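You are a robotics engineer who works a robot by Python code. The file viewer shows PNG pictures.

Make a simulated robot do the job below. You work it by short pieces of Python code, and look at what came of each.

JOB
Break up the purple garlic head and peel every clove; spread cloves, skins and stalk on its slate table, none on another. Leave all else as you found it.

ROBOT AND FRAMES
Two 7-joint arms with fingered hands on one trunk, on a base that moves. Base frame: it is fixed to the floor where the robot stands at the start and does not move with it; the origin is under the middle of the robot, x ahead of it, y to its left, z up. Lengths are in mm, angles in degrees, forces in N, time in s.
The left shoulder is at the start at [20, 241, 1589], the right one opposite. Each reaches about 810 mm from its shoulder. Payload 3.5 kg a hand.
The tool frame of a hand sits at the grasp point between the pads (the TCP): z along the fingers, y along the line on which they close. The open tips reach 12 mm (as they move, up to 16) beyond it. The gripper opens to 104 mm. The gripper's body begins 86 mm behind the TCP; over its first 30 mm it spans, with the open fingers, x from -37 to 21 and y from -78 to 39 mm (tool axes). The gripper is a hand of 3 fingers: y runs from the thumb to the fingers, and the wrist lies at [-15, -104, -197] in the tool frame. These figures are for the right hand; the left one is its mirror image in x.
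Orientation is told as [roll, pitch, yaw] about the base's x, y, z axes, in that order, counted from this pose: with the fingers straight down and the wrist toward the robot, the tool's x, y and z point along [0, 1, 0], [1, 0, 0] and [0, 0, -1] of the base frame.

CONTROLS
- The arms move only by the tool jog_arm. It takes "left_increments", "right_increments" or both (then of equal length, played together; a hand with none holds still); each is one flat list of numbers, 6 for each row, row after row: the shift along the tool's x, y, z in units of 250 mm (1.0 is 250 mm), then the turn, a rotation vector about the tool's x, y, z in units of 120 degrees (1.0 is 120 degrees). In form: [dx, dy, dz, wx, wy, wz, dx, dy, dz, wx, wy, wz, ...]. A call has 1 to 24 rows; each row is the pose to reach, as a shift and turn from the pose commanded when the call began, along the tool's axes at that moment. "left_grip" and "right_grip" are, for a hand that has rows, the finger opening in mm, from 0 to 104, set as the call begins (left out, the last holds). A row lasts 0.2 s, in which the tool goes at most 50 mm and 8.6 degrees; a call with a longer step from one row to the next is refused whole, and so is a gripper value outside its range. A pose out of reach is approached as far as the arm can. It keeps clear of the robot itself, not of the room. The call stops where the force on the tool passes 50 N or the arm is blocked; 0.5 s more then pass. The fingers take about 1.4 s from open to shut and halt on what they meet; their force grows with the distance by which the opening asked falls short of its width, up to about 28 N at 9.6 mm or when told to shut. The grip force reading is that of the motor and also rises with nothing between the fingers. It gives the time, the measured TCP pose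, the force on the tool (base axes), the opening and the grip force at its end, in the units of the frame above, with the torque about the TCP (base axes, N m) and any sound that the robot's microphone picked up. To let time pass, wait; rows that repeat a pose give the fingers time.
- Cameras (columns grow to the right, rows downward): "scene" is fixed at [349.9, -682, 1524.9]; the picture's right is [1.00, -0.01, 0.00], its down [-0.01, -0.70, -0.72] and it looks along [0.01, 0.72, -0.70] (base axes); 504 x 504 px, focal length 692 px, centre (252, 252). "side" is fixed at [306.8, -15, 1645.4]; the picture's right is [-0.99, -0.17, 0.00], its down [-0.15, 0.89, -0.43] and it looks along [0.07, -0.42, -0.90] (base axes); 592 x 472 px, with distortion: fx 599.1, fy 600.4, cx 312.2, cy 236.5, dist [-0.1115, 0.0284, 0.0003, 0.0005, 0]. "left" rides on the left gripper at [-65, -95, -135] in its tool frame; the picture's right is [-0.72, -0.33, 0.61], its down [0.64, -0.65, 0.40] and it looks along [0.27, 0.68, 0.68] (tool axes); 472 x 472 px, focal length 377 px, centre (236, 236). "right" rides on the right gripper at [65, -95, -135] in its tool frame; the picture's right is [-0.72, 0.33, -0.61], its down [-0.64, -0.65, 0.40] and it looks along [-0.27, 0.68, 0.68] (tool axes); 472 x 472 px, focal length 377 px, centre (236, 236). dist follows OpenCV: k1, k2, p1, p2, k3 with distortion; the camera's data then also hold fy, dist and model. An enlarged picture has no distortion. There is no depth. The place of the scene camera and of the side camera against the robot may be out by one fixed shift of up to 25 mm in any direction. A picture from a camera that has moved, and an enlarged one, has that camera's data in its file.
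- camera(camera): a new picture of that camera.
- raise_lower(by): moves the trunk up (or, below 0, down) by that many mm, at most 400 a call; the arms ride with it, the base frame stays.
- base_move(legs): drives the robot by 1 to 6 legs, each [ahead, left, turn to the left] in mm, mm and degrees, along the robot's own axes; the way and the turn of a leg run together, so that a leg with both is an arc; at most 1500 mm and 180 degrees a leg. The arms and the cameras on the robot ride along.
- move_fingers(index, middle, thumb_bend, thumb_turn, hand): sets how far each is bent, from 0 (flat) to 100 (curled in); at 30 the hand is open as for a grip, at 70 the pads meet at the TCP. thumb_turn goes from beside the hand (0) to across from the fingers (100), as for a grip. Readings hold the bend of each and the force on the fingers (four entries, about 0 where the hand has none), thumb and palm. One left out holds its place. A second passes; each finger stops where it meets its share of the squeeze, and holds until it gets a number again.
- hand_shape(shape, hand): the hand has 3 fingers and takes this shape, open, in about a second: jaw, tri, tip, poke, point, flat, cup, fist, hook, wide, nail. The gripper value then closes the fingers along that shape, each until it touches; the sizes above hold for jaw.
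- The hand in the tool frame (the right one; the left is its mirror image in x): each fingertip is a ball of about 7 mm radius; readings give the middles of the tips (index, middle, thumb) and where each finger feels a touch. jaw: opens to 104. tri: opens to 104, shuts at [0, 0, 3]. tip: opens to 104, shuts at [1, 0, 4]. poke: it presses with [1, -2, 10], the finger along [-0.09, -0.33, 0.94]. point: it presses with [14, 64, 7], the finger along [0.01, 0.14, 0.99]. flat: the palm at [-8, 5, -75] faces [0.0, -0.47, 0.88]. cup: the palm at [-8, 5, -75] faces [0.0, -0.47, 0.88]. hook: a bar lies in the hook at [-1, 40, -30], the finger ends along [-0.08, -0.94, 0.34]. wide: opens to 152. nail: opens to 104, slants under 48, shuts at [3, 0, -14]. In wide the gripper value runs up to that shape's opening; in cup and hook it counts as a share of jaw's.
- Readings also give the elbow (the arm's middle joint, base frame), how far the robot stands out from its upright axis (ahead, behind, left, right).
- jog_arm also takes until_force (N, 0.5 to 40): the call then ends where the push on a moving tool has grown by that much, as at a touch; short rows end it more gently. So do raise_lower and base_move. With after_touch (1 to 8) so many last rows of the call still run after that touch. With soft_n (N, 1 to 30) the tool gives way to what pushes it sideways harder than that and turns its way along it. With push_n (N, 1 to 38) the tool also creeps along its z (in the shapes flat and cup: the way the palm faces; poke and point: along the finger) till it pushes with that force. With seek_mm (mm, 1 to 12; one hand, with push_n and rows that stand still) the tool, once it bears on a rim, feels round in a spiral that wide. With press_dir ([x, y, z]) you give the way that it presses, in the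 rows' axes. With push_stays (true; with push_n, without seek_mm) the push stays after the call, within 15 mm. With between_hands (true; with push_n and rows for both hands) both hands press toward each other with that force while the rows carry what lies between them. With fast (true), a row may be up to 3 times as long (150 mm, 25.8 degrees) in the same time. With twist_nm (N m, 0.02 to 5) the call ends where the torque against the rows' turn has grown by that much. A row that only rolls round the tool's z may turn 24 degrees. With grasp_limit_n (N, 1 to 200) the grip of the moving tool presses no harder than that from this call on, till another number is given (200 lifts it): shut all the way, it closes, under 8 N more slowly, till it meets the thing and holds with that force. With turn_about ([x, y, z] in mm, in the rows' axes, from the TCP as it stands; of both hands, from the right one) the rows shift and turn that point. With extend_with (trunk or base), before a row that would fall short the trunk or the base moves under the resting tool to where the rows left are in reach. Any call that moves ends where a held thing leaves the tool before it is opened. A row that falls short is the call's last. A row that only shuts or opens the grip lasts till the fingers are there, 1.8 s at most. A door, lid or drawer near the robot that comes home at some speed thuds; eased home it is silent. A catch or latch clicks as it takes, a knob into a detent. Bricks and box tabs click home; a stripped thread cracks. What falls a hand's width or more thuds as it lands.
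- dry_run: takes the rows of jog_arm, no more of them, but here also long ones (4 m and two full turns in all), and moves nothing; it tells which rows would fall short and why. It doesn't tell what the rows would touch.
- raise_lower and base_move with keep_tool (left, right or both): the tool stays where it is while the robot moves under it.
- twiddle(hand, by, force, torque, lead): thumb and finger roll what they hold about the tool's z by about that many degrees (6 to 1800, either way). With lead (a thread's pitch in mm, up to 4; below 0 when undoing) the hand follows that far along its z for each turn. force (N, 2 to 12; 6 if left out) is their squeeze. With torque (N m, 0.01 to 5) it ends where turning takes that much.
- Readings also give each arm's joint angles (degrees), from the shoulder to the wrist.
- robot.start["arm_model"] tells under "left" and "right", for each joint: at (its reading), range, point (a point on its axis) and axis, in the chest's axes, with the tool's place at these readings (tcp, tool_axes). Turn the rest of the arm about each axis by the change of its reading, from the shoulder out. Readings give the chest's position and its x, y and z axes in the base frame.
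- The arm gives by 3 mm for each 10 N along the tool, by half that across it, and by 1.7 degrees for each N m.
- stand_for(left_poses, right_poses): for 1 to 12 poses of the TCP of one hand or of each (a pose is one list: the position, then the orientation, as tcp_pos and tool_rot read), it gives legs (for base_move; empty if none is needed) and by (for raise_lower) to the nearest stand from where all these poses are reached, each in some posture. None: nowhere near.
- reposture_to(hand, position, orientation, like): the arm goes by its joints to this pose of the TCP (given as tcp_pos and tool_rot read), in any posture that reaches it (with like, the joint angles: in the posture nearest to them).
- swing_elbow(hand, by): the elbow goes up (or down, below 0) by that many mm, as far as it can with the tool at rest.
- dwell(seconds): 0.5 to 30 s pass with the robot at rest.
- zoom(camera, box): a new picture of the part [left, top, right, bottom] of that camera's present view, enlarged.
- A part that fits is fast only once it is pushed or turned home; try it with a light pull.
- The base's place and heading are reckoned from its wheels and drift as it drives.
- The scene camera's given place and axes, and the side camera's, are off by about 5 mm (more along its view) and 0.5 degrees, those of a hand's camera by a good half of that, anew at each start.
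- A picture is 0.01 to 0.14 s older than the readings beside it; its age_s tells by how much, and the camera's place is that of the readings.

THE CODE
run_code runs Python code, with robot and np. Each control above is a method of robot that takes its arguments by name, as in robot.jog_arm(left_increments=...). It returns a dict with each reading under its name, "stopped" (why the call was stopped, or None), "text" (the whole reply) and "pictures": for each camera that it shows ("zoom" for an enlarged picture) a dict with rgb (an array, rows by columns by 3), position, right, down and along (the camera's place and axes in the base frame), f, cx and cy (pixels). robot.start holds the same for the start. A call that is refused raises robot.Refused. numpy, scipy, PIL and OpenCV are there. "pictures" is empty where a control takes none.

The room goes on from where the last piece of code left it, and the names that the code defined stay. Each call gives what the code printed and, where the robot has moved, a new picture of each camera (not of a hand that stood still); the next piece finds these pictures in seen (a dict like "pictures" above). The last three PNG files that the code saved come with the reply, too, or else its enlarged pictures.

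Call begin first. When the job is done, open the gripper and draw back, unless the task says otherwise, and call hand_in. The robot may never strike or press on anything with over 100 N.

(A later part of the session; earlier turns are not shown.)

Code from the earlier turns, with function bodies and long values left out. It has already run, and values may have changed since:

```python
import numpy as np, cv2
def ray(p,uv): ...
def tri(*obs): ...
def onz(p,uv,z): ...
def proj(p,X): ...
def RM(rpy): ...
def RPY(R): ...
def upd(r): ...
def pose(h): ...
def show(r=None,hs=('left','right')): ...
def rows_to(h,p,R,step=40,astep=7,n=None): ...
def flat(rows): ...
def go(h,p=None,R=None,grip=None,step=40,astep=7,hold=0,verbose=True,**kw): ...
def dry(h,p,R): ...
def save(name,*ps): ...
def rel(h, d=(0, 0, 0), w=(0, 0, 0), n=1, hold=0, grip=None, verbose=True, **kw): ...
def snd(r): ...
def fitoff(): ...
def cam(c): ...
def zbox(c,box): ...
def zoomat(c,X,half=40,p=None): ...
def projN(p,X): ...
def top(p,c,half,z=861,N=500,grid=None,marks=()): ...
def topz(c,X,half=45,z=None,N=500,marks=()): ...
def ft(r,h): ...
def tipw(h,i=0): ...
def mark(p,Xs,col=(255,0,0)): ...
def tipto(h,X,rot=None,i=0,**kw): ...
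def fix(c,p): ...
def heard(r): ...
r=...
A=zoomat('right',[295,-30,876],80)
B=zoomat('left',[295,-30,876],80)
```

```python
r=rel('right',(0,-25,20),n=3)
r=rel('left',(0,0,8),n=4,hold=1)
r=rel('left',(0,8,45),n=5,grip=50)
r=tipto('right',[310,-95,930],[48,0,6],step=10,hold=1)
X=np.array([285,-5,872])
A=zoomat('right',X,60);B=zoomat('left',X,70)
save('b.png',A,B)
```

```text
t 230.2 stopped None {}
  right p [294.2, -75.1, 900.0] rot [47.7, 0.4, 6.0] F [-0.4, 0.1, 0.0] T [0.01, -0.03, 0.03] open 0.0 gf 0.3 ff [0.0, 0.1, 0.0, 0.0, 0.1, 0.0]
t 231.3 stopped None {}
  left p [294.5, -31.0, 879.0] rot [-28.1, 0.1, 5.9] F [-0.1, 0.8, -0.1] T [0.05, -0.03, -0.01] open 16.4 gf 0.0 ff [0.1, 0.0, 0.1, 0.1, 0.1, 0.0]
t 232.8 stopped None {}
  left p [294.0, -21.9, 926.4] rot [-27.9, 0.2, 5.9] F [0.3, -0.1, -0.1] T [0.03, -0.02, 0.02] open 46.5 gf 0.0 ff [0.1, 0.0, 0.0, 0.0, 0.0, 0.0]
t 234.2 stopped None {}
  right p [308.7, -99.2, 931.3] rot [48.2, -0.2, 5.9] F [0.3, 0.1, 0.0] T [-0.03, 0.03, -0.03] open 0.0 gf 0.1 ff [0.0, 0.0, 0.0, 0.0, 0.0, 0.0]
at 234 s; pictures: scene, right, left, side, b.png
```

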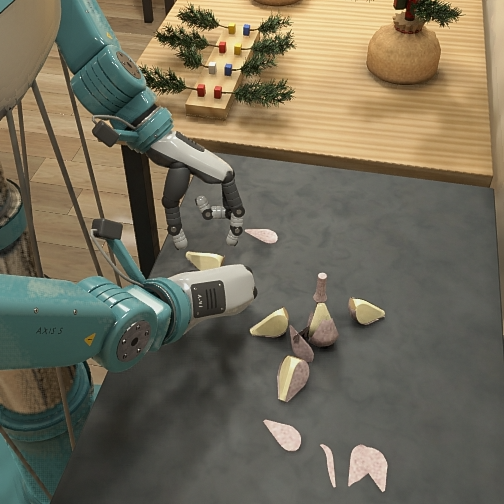

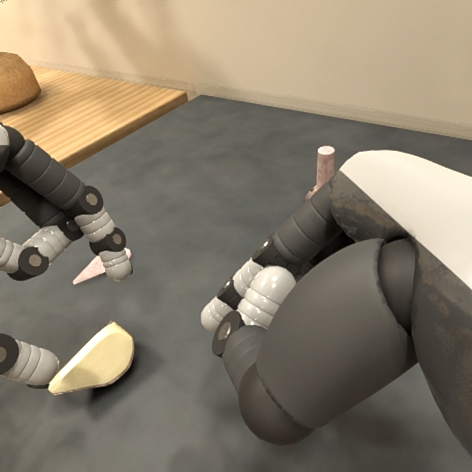

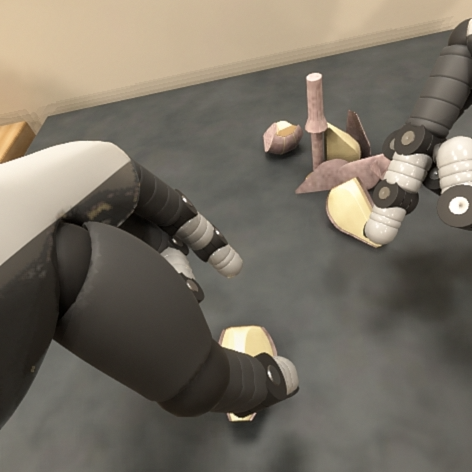

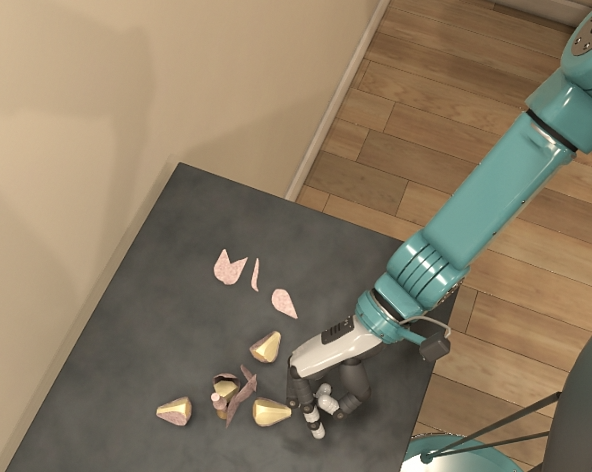

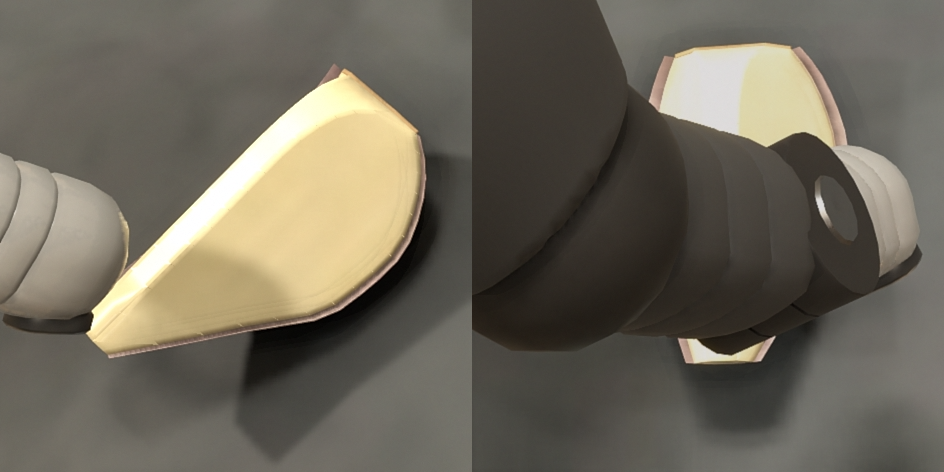

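```python
r=go('left',[320,90,950],[0,0,-30],step=20,astep=5)
r=go('right',[300,-80,950],[0,0,45],step=20,astep=6)
r=upd(robot.hand_shape(shape='jaw',hand='right'))
r=rel('right',hold=4,grip=55)
A=zoomat('right',X,55);B=zoomat('left',X,55);Cc=zoomat('scene',X,25)
save('b.png',A,B,Cc)
```

```text
t 236.6 stopped None {}
  left p [320.2, 91.2, 947.1] rot [-0.2, 0.1, -30.1] F [-0.4, -0.1, -0.6] T [0.02, -0.01, -0.03] open 46.6 gf 0.0 ff [0.1, 0.0, 0.0, 0.0, 0.1, 0.1]
t 239.4 stopped None {}
  right p [301.6, -78.8, 949.0] rot [-0.2, 0.1, 44.8] F [-0.5, 0.9, -0.5] T [-0.01, 0.01, 0.02] open 0.0 gf 0.1 ff [0.0, 0.1, 0.0, 0.0, 0.0, 0.0]
t 242.2 stopped None {}
  right p [301.8, -78.8, 948.9] rot [-0.2, 0.2, 44.8] F [-0.4, -0.3, 1.0] T [0.01, 0.03, -0.02] open 54.8 gf 0.1 ff [0.0, 0.0, 0.1, 0.0, 0.0, 0.0]
at 242 s; pictures: scene, right, left, side, b.png
```

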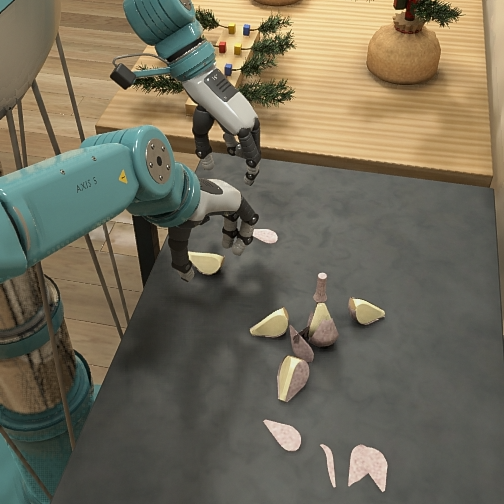

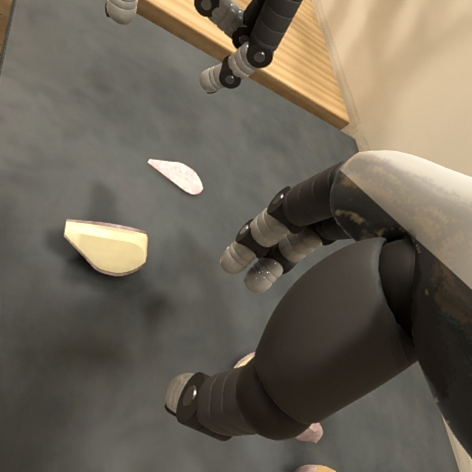

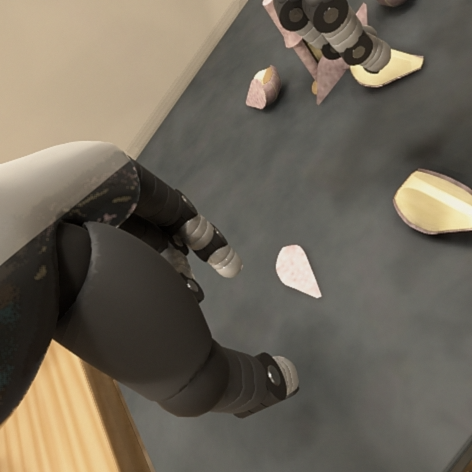

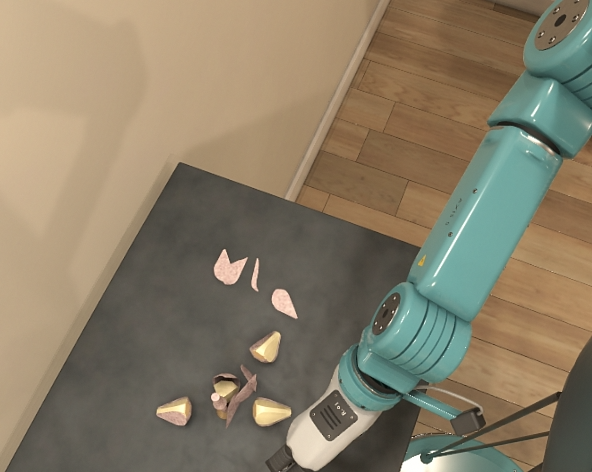

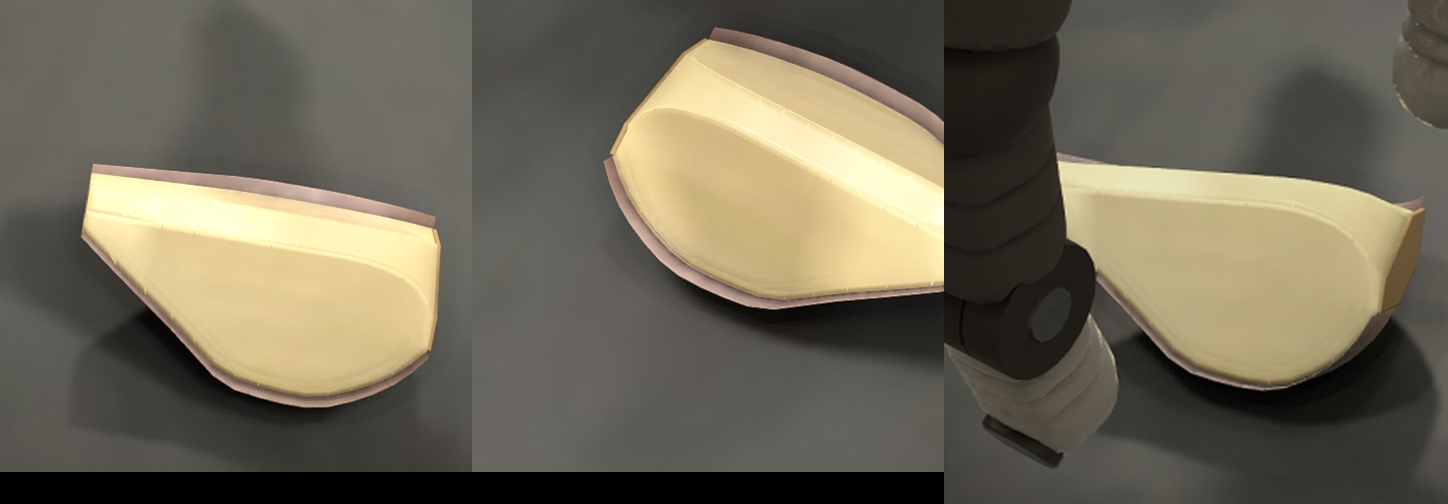

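```python
ff=tri((A,(434,216)),(B,(132,160)),(Cc,(479,198)));fn=tri((A,(428,353)),(B,(243,28)),(Cc,(428,317)));print(ff,fn)
footc=(fn[0]+ff[0])/2;d=ff[0]-fn[0];yw=np.degrees(np.arctan2(d[1],d[0]));print(footc,yw)
print([ (onz(A,(93,165),z)+onz(A,(82,236),z))/2 for z in (880,885,890)])
```

```text
(array([312.9,  -5.3, 882.4]), array([1.1, 0.5, 1.6])) (array([306.7, -27.4, 882.5]), array([1.1, 0.6, 1.7]))
[309.8 -16.4 882.4] 74.24956974020142
[array([261.8,  -2.6, 880. ]), array([260.1,  -4.9, 885. ]), array([258.3,  -7.2, 890. ])]
at 242 s; pictures: none, as the robot has not moved
```

```python
r=go('right',[291.4,-11.8,925],[0,0,75],grip=46,step=20,astep=6,hold=1)
r=go('right',[291.4,-11.8,884.5],[0,0,75],step=6,hold=2)
r=rel('right',hold=6,grip=5,grasp_limit_n=4);ft(r,'right')
r=rel('right',(0,0,8),n=4,hold=2);ft(r,'right')
X=np.array([288,-11,882])
A=zoomat('right',X,75);B=zoomat('left',X,55);Cc=zoomat('scene',X,25)
save('b.png',A,B,Cc)
```

```text
t 244.0 stopped None {}
  right p [289.3, -12.1, 924.8] rot [0.2, -0.2, 75.4] F [-0.2, 0.0, -0.9] T [0.02, -0.01, 0.0] open 45.8 gf 0.0 ff [0.0, 0.1, 0.0, 0.0, 0.0, 0.0]
t 245.8 stopped None {}
  right p [292.4, -12.6, 885.5] rot [0.0, -0.1, 74.9] F [1.0, 0.1, 0.0] T [0.0, 0.01, -0.01] open 45.8 gf 0.0 ff [0.1, 0.1, 0.0, 0.1, 0.0, 0.0]
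t 248.0 stopped None {}
  right p [292.0, -12.6, 885.9] rot [0.0, -0.2, 74.9] F [-0.1, 0.1, 1.0] T [0.02, -0.02, 0.02] open 12.3 gf 4.6 ff [1.3, 1.6, 0.0, 0.0, 2.1, 0.1]
   tips [[5.7, 11.1, 3.5], [-11.1, 11.7, 4.4], [0.4, -13.8, 1.6]] touch [[6.3, 7.1, 7.2], [-13.6, 9.2, 10.3], [-1.1, -7.7, 5.9]]
t 249.5 stopped stopped in row 6 (right hand): the held thing left the tool; the commanded pose is now the measured one {}
  right p [292.4, -13.2, 893.0] rot [0.0, -0.1, 74.9] F [-0.4, 0.1, -0.3] T [0.01, 0.0, -0.01] open 7.5 gf 4.2 ff [0.2, 0.2, 0.0, 0.1, 0.4, 0.0]
   tips [[5.9, 8.4, 2.9], [-11.1, 8.9, 3.4], [0.1, -8.5, 2.1]] touch [None, None, [-0.7, -1.3, 6.6]]
at 249 s; pictures: scene, right, side, b.png
```

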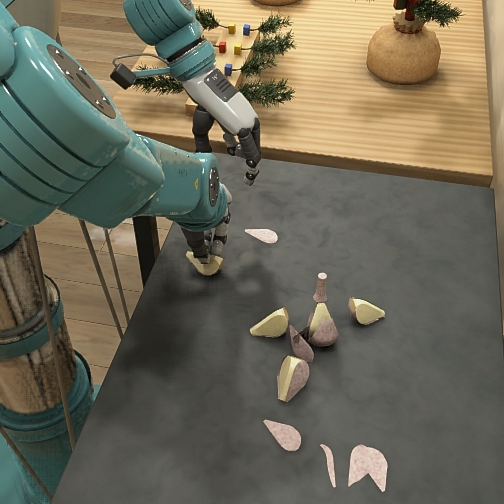

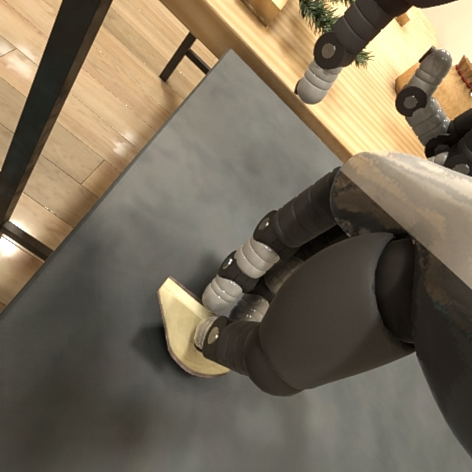

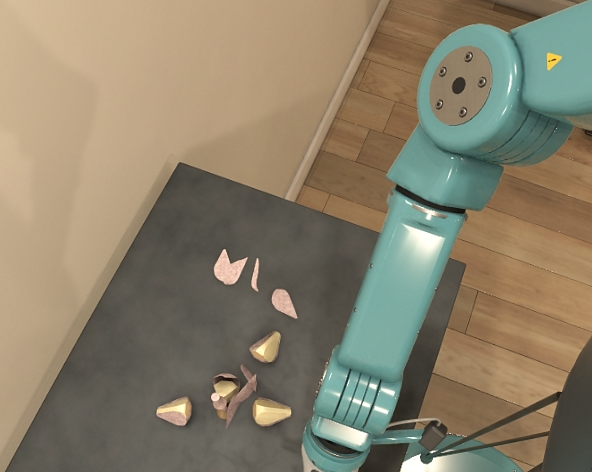

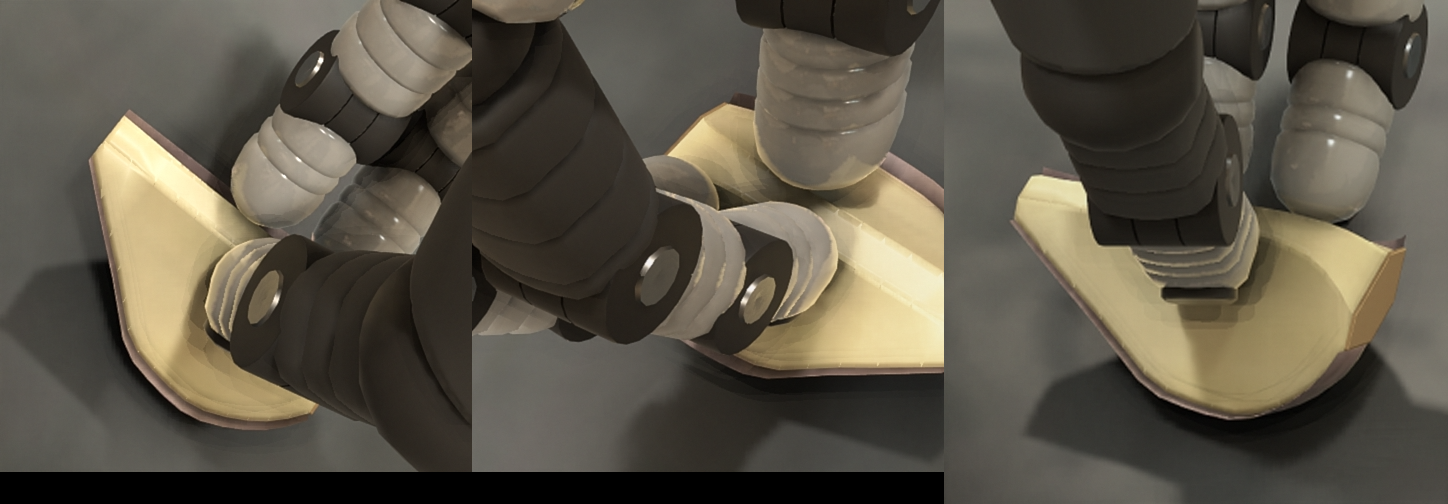

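```python
r=rel('right',hold=3,grip=30)
r=go('right',[294,-12.6,885],[0,0,75],step=4,hold=1)
r=rel('right',hold=5,grip=12,grasp_limit_n=4);ft(r,'right')
r=rel('right',(0,0,-1),hold=1)
r=rel('right',(25,-2,0),(0,0,-35),n=10);ft(r,'right')
r=rel('right',(15,-2,0),(0,0,-35),n=10,hold=1);ft(r,'right')
X=pose('right')[0]
A=zoomat('right',X,75);B=zoomat('left',X,55);Cc=zoomat('scene',X,25)
save('b.png',A,B,Cc)
```

```text
t 251.0 stopped None {}
  right p [292.3, -13.1, 893.0] rot [0.0, -0.1, 74.9] F [0.2, 0.2, -0.1] T [-0.01, 0.01, -0.02] open 29.6 gf 0.0 ff [0.0, 0.0, 0.1, 0.1, 0.1, 0.1]
t 252.0 stopped None {}
  right p [293.5, -11.2, 885.8] rot [0.1, -0.1, 74.9] F [-0.1, -0.2, -0.4] T [-0.07, 0.03, 0.01] open 29.6 gf 0.2 ff [0.0, 0.1, 0.1, 0.1, 0.0, 0.0]
t 254.3 stopped None {}
  right p [293.0, -11.2, 884.6] rot [0.0, -0.2, 74.9] F [-0.2, 0.4, 1.1] T [0.01, -0.04, -0.01] open 12.1 gf 1.7 ff [1.0, 1.3, 0.0, 0.1, 1.8, 0.1]
   tips [[5.6, 12.3, 3.4], [-10.6, 12.9, 3.6], [-0.2, -13.9, 3.8]] touch [[6.3, 6.8, 8.2], [-13.5, 9.1, 10.7], [-0.8, -9.1, 6.3]]
t 254.9 stopped None {}
  right p [293.0, -11.0, 884.6] rot [0.0, -0.2, 74.9] F [0.6, 0.4, 2.0] T [-0.03, 0.0, -0.03] open 10.7 gf 1.0 ff [0.8, 1.1, 0.0, 0.0, 1.7, 0.0]
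t 257.5 stopped None {'heard': 'pop'}
  right p [318.1, -16.0, 885.5] rot [0.3, 0.0, 39.8] F [-0.6, -0.3, 3.5] T [0.02, 0.02, 0.02] open 12.9 gf 3.7 ff [1.8, 0.1, 0.0, 0.0, 2.4, 0.0]
   >> heard: pop
   tips [[5.6, 12.3, 3.4], [-11.3, 12.3, 3.4], [-0.2, -13.9, 3.8]] touch [[5.9, 6.9, 7.4], None, [3.3, -7.9, 5.8]]
t 260.2 stopped None {}
  right p [332.7, -16.8, 884.6] rot [0.0, 0.0, 4.9] F [-0.8, 0.8, 2.9] T [0.0, 0.02, 0.0] open 13.8 gf 4.1 ff [2.3, 0.0, 0.1, 0.0, 3.0, 0.1]
   tips [[5.6, 12.3, 3.4], [-10.9, 11.3, 3.0], [1.4, -13.6, 2.5]] touch [[7.0, 7.3, 5.8], None, [3.8, -9.2, 5.6]]
at 260 s; pictures: scene, right, side, b.png
```

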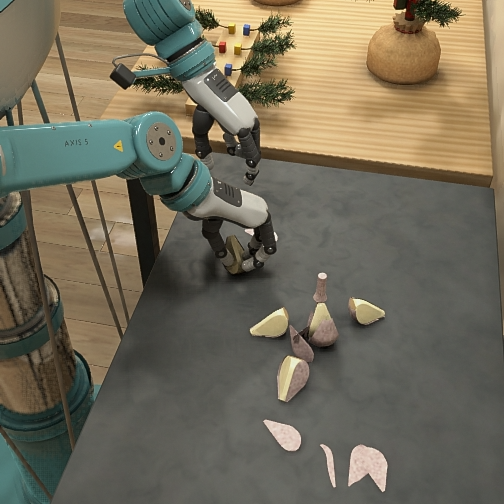

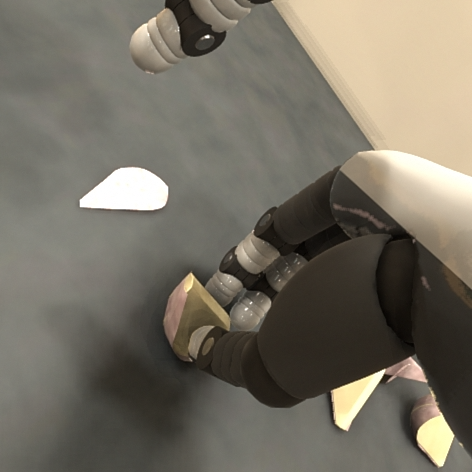

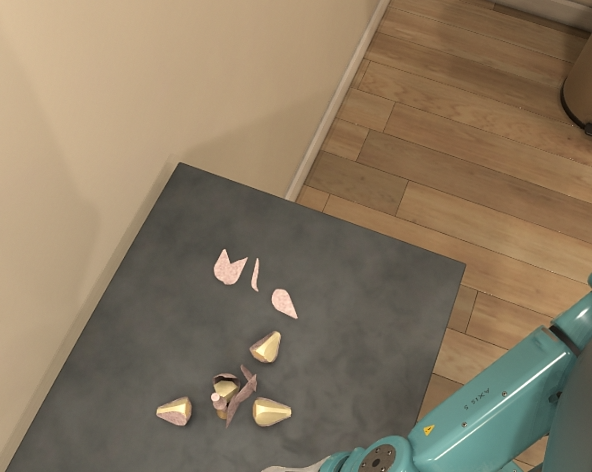

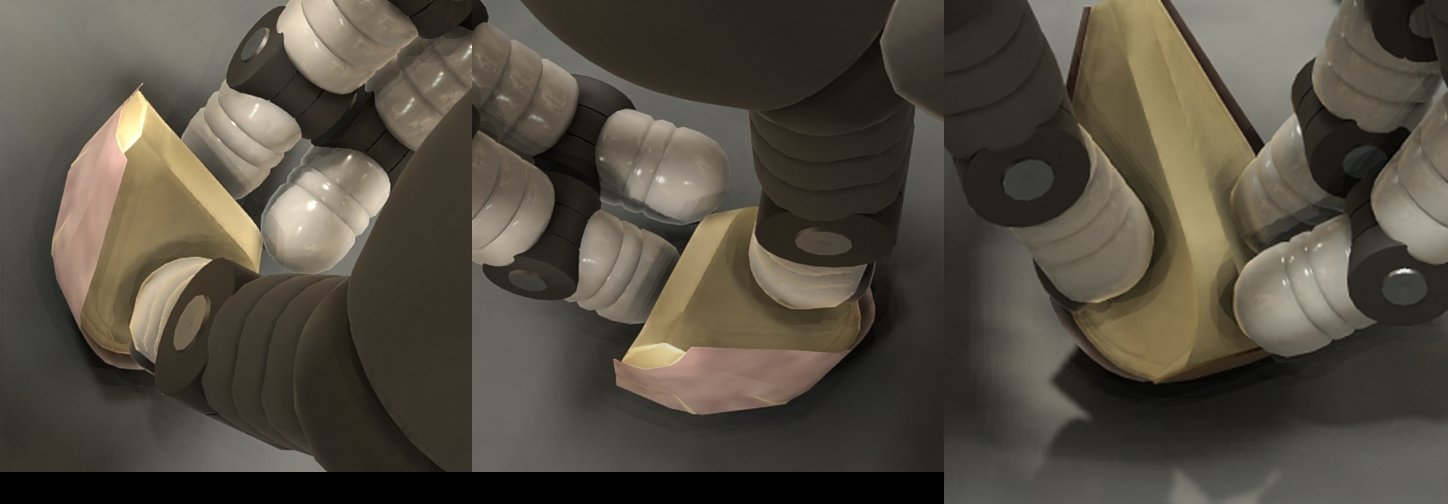

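```python
r=rel('right',hold=5,grip=45)
r=rel('right',(0,-10,45),n=5,hold=1)
X=np.array([333,-8,878])
A=zoomat('right',X,75);B=zoomat('left',X,55);Cc=zoomat('scene',X,28)
save('b.png',A,B,Cc)
```

```text
t 262.5 stopped None {}
  right p [332.8, -16.6, 884.6] rot [0.0, 0.0, 5.0] F [0.4, 0.4, 0.5] T [-0.02, 0.02, -0.01] open 46.1 gf 0.1 ff [0.0, 0.0, 0.0, 0.0, 0.0, 0.0]
t 263.9 stopped None {}
  right p [333.3, -26.3, 928.5] rot [0.0, 0.0, 5.0] F [-0.4, -0.3, 0.5] T [-0.02, -0.01, -0.03] open 46.1 gf 0.0 ff [0.0, 0.1, 0.0, 0.0, 0.1, 0.0]
at 264 s; pictures: scene, right, side, b.png
```

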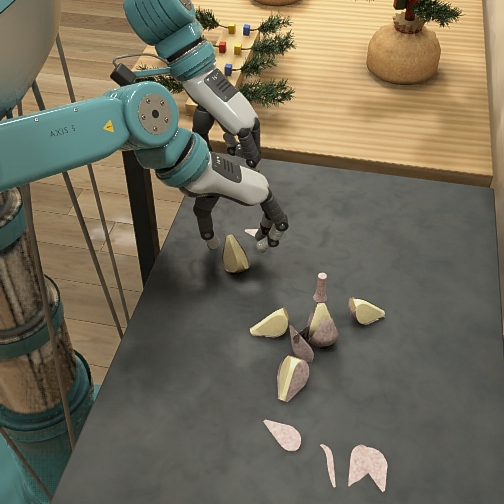

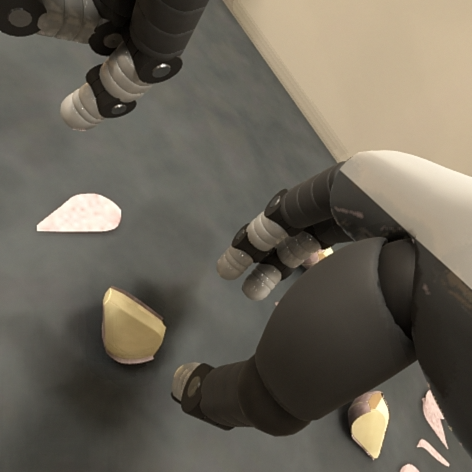

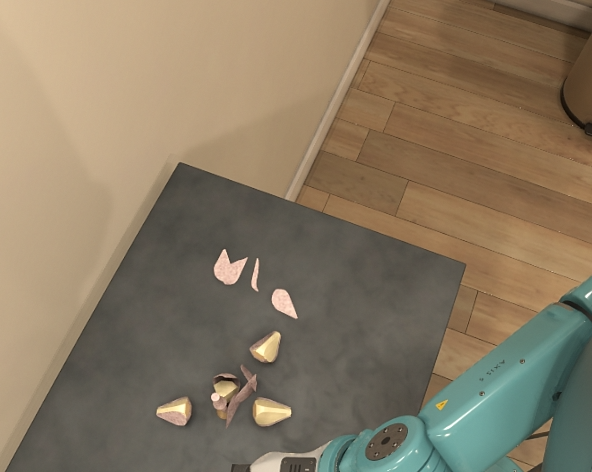

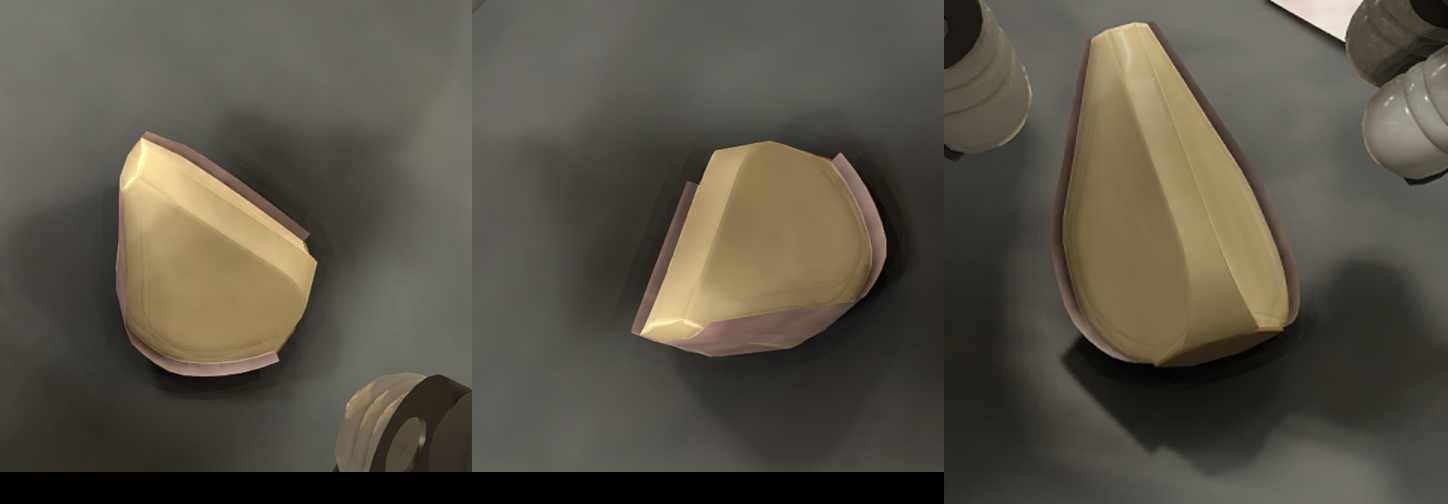

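```python
tf=tri((A,(145,132)),(B,(160,333)),(Cc,(209,22)));tn=tri((A,(122,190)),(B,(233,325)),(Cc,(144,38)))
fn=tri((A,(278,354)),(B,(368,153)));ff=tri((A,(309,236)),(B,(215,182)))
for x in (tn,tf,ff,fn):print(x)
tipc=(tn[0]+tf[0])/2;footc=(ff[0]+fn[0])/2;ax=tipc-footc
print(tipc,footc,np.degrees(np.arctan2(ax[1],ax[0])),np.linalg.norm(ax),np.degrees(np.arcsin(ax[2]/np.linalg.norm(ax))))
print('shoulder',tri((B,(385,302)),(A,(128,335))))
```

```text
(array([315.2,  14.1, 900.2]), array([0.3, 1.2, 1.1]))
(array([324.7,  17.4, 900.1]), array([0.3, 1.2, 1.3]))
(array([345.6, -19.9, 871.1]), array([0.2, 0.2]))
(array([323.1, -27.1, 873.5]), array([0.7, 0.7]))
[319.9  15.8 900.1] [334.4 -23.5 872.3] 110.1727985343517 50.23281293238899 33.65948963748425
shoulder (array([309.1,  -3.7, 875.8]), array([0.1, 0.1]))
at 264 s; pictures: none, as the robot has not moved
```

```python
r=go('right',[325,-100,945],[15,0,20],step=15)
Rl=RM([-40,0,20]);Pg=np.array([320.8,13,891])-3.4*Rl[:,2]
r=go('left',Pg-40*Rl[:,2],Rl,grip=34,step=15,astep=5,hold=1)
r=go('left',Pg,Rl,step=5,hold=2)
r=rel('left',hold=6,grip=5,grasp_limit_n=1.5);ft(r,'left')
X=np.array([325,0,885])
A=zoomat('right',X,60);B=zoomat('left',X,80)
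save('b.png',A,B)
```

```text
t 265.4 stopped None {}
  right p [325.9, -99.1, 946.6] rot [15.0, -0.2, 20.0] F [0.2, 0.1, -0.6] T [0.02, -0.05, 0.03] open 46.1 gf 0.1 ff [0.0, 0.0, 0.0, 0.1, 0.1, 0.0]
t 268.5 stopped None {}
  left p [310.8, 39.5, 925.3] rot [-40.3, 0.0, 19.9] F [0.3, -0.2, -0.4] T [-0.01, 0.01, -0.03] open 33.5 gf 0.1 ff [0.0, 0.0, 0.1, 0.1, 0.0, 0.0]
t 270.8 stopped None {}
  left p [320.7, 14.4, 894.1] rot [-39.8, -0.1, 19.8] F [0.2, -0.1, -0.1] T [-0.02, -0.02, -0.03] open 33.5 gf 0.1 ff [0.0, 0.0, 0.1, 0.0, 0.0, 0.1]
t 272.8 stopped None {}
  left p [320.5, 14.4, 894.0] rot [-39.8, -0.1, 19.8] F [-0.9, 0.5, -0.2] T [0.01, 0.0, 0.04] open 5.8 gf 1.8 ff [0.1, 0.1, 0.0, 0.1, 0.0, 0.0]
   tips [[-0.5, 7.9, 4.2], [9.3, -2.9, -49.9], [0.4, -10.2, 2.4]] touch None
at 273 s; pictures: scene, right, left, side, b.png
```

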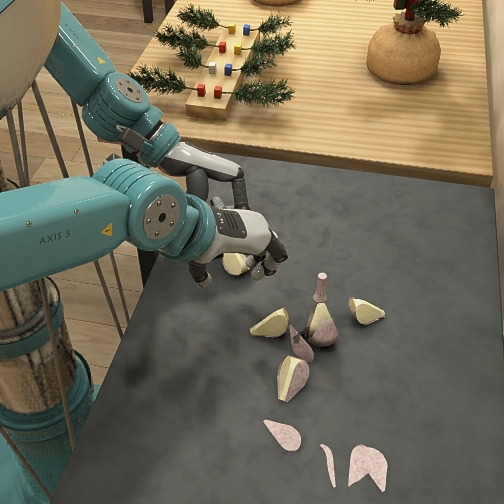

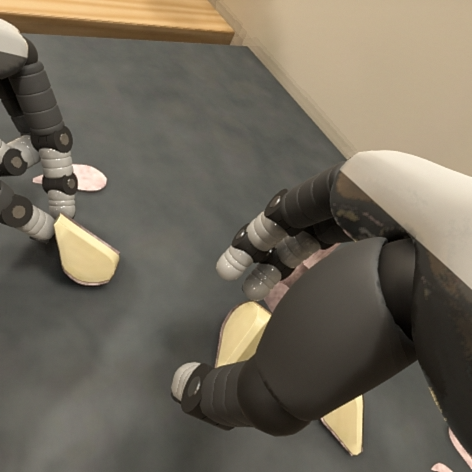

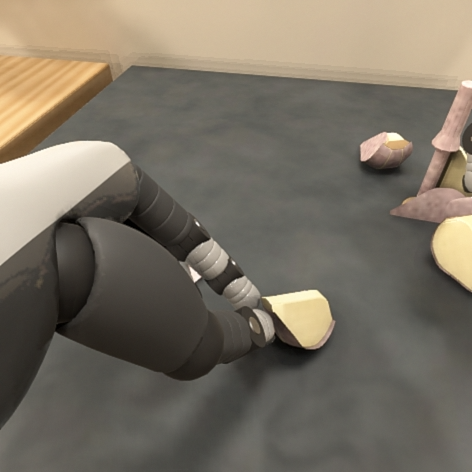

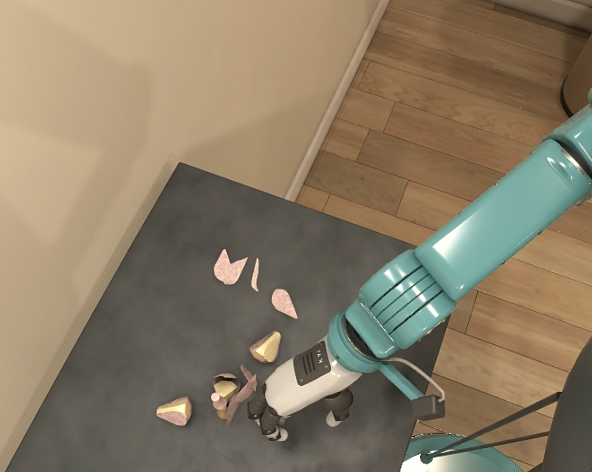

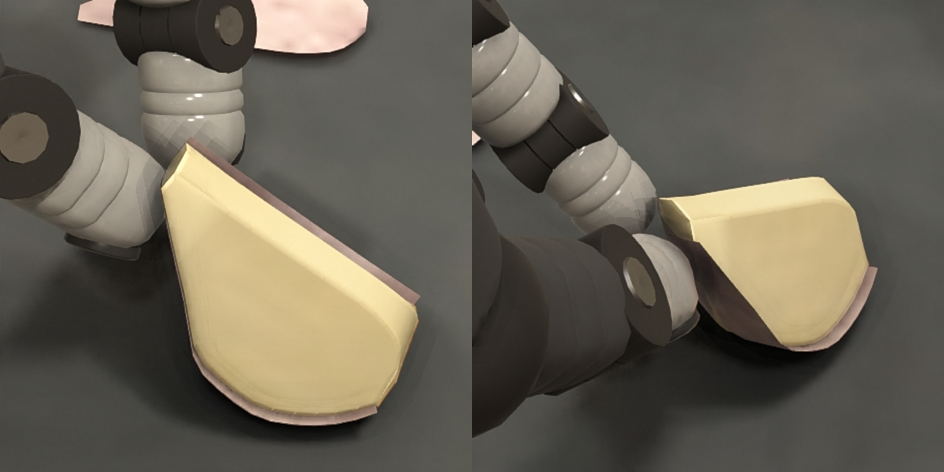

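```python
dv=np.array([np.cos(np.radians(-70)),np.sin(np.radians(-70)),0])
r=rel('left',dv*14+[0,0,2],n=7,hold=1)
A=zoomat('right',X,65);B=zoomat('left',X+dv*10,80)
save('a.png',A,B)
r=rel('left',dv*10+[0,0,1],n=5,hold=1)
A=zoomat('right',X,65);B=zoomat('left',X+dv*20,80)
save('b.png',A,B)
```

```text
t 273.8 stopped stopped in row 3 (left hand): the held thing left the tool; the commanded pose is now the measured one {}
  left p [321.6, 12.4, 894.5] rot [-39.8, -0.1, 19.8] F [1.1, 0.3, 0.3] T [-0.03, -0.03, -0.03] open 2.4 gf 0.1 ff [0.0, 0.0, 0.0, 0.1, 0.0, 0.0]
t 275.0 stopped None {}
  left p [325.2, 2.5, 894.5] rot [-39.8, 0.0, 20.0] F [-0.9, 0.4, 0.1] T [-0.01, 0.01, -0.03] open 2.4 gf 0.1 ff [0.3, 0.1, 0.1, 0.1, 0.0, 0.1]
at 275 s; pictures: scene, left, side, a.png, b.png
```

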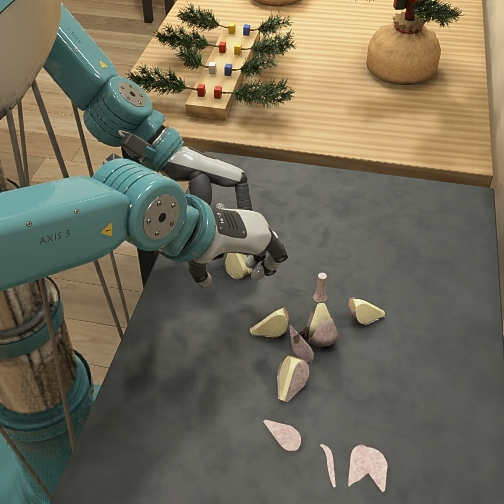

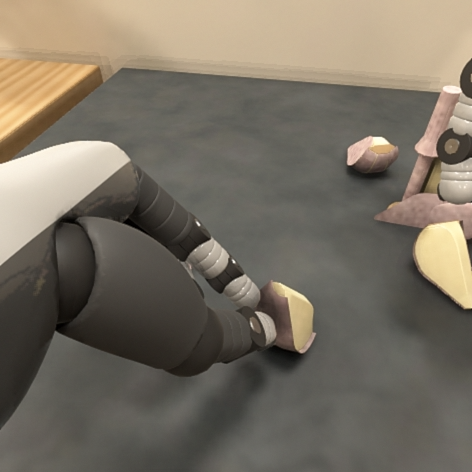

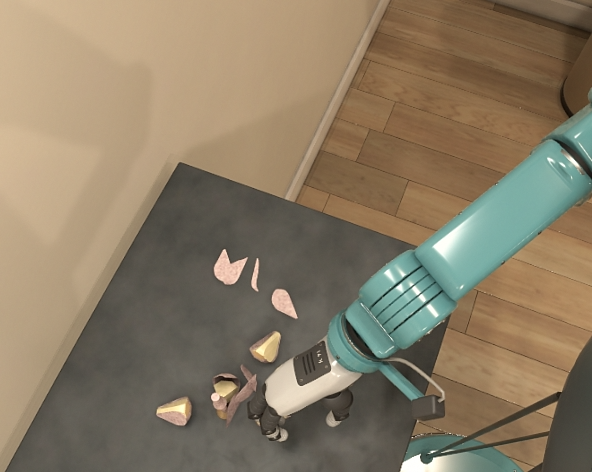

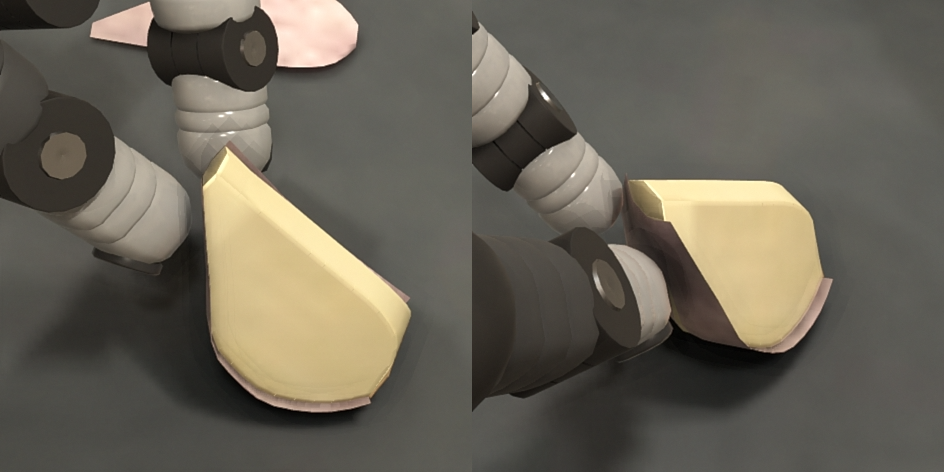

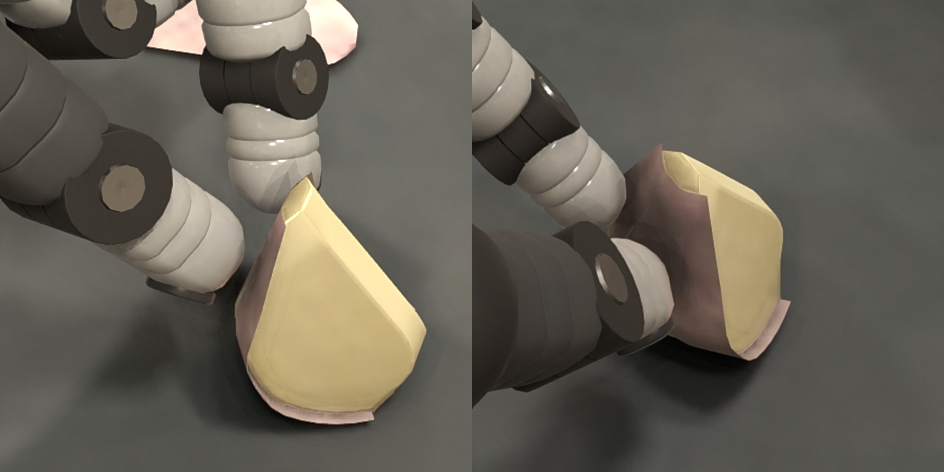

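```python
r=rel('left',dv*8+[0,0,1],n=4,hold=1)
A=zoomat('right',X+dv*20,70);B=zoomat('left',X+dv*25,80)
save('a.png',A,B)
r=rel('left',dv*8+[0,0,1],n=4,hold=2)
A=zoomat('right',X+dv*30,80);B=zoomat('left',X+dv*35,90)
save('b.png',A,B)
```

```text
t 276.2 stopped None {}
  left p [327.0, -4.0, 894.1] rot [-39.8, -0.2, 19.9] F [-0.1, -0.3, 0.3] T [-0.01, 0.01, 0.01] open 5.5 gf 0.0 ff [0.0, 0.1, 0.1, 0.0, 0.0, 0.1]
t 277.5 stopped None {}
  left p [330.4, -12.1, 895.1] rot [-39.8, -0.1, 19.9] F [0.1, -0.2, 0.1] T [0.02, 0.0, 0.0] open 2.4 gf 0.0 ff [0.0, 0.0, 0.0, 0.0, 0.1, 0.0]
at 278 s; pictures: scene, left, side, a.png, b.png
```

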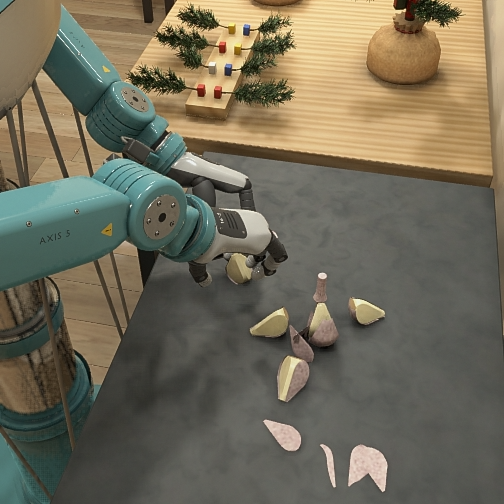

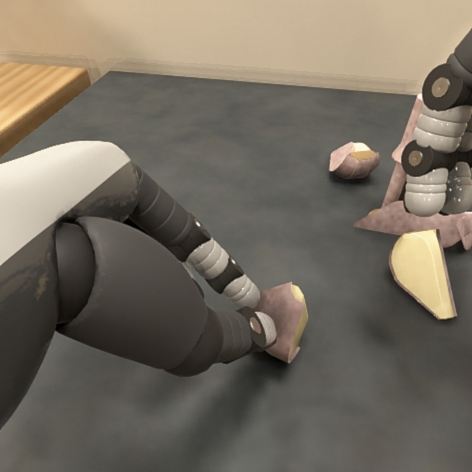

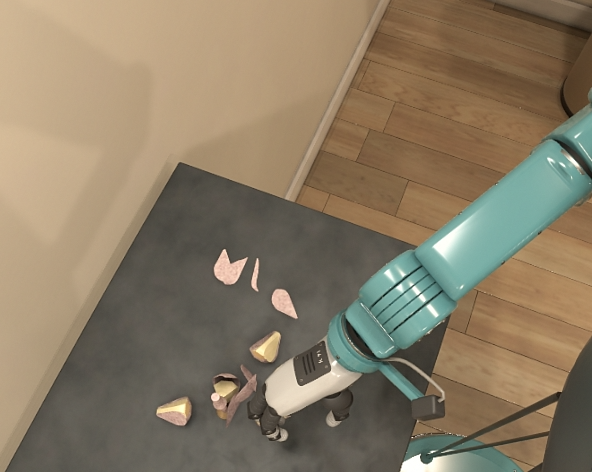

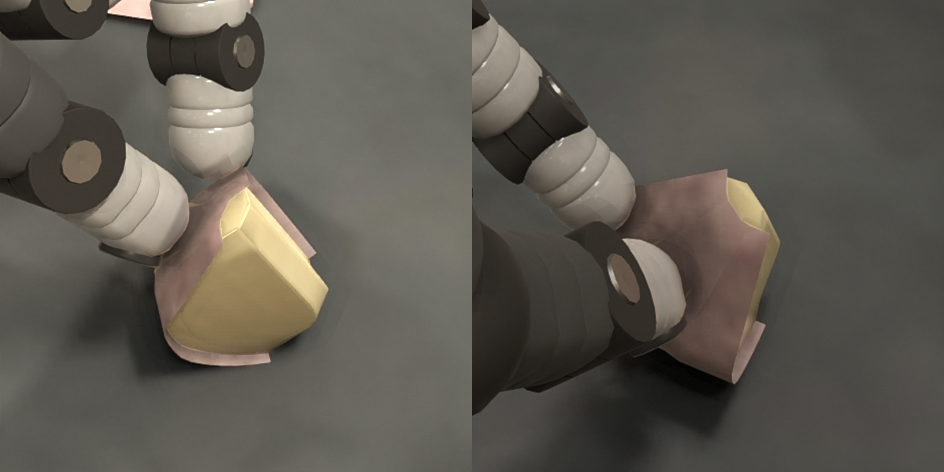

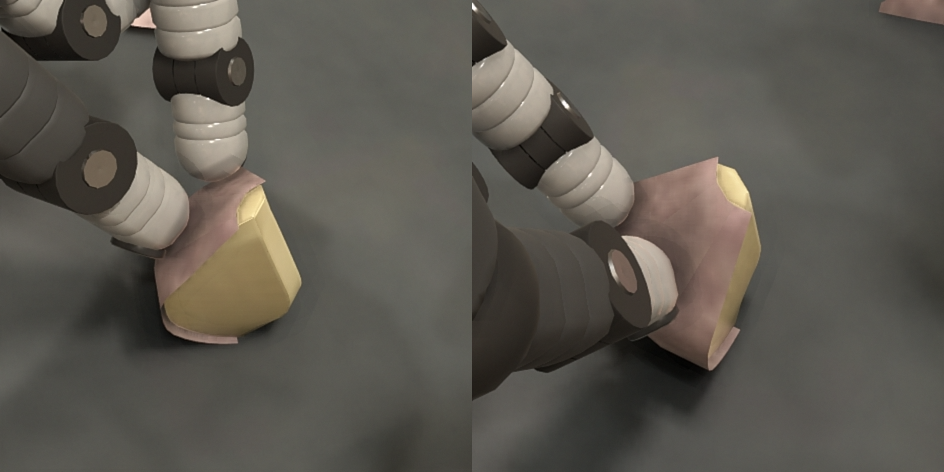

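```python
r=rel('left',-dv*20+[0,0,6],n=8,hold=1)
r=rel('left',-dv*25+[0,0,25],n=4,hold=3)
X=np.array([336,-22,880])
A=zoomat('right',X,80);B=zoomat('left',X,80)
save('b.png',A,B)
```

```text
t 279.6 stopped None {}
  left p [323.7, 6.8, 900.7] rot [-39.8, -0.2, 19.9] F [0.1, 0.9, 0.3] T [0.03, 0.0, -0.03] open 1.9 gf 0.0 ff [0.0, 0.1, 0.0, 0.0, 0.1, 0.0]
t 281.1 stopped None {}
  left p [315.3, 30.3, 927.1] rot [-39.8, -0.2, 19.9] F [0.2, -0.8, 0.3] T [0.01, -0.08, 0.02] open 2.5 gf 0.1 ff [0.0, 0.1, 0.0, 0.0, 0.1, 0.0]
at 281 s; pictures: scene, left, side, b.png
```

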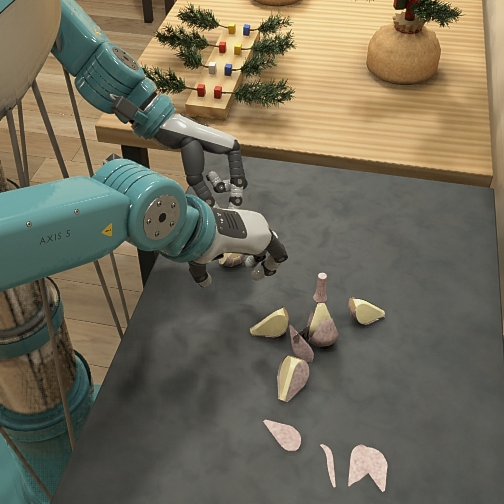

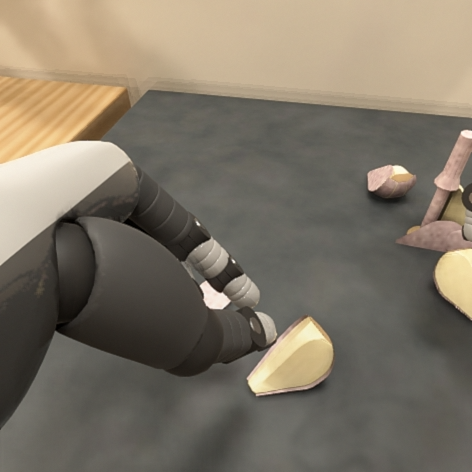

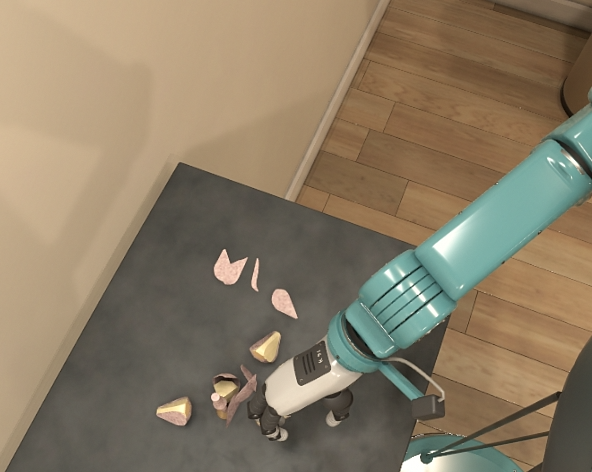

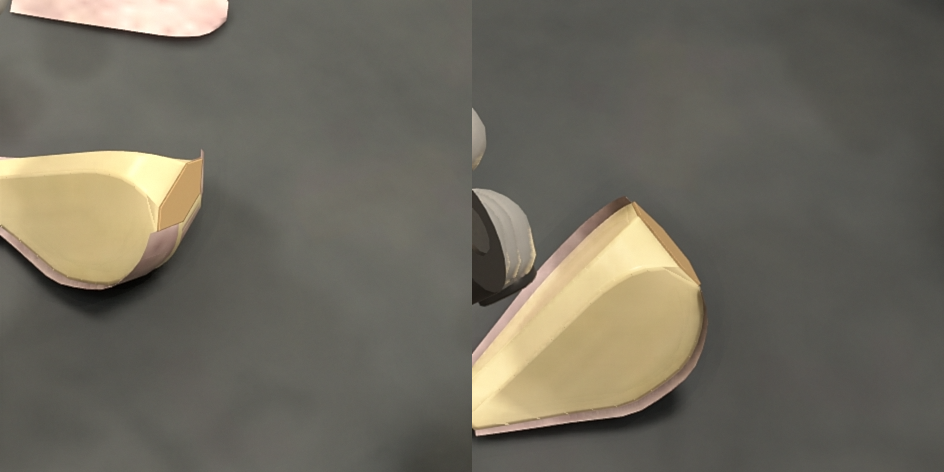

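```python
r=upd(robot.hand_shape(shape='poke',hand='right'))
r=rel('left',(-10,25,10),n=3,hold=2)
X=np.array([318,3,876])
A=zoomat('right',X,55);B=zoomat('left',X,60)
save('b.png',A,B)
```

```text
t 283.9 stopped None {}
  left p [304.3, 54.4, 937.3] rot [-39.8, -0.2, 19.9] F [0.0, -0.1, -0.8] T [0.01, 0.03, 0.02] open 2.5 gf 0.2 ff [0.0, 0.1, 0.1, 0.1, 0.1, 0.1]
at 284 s; pictures: scene, right, left, side, b.png
```

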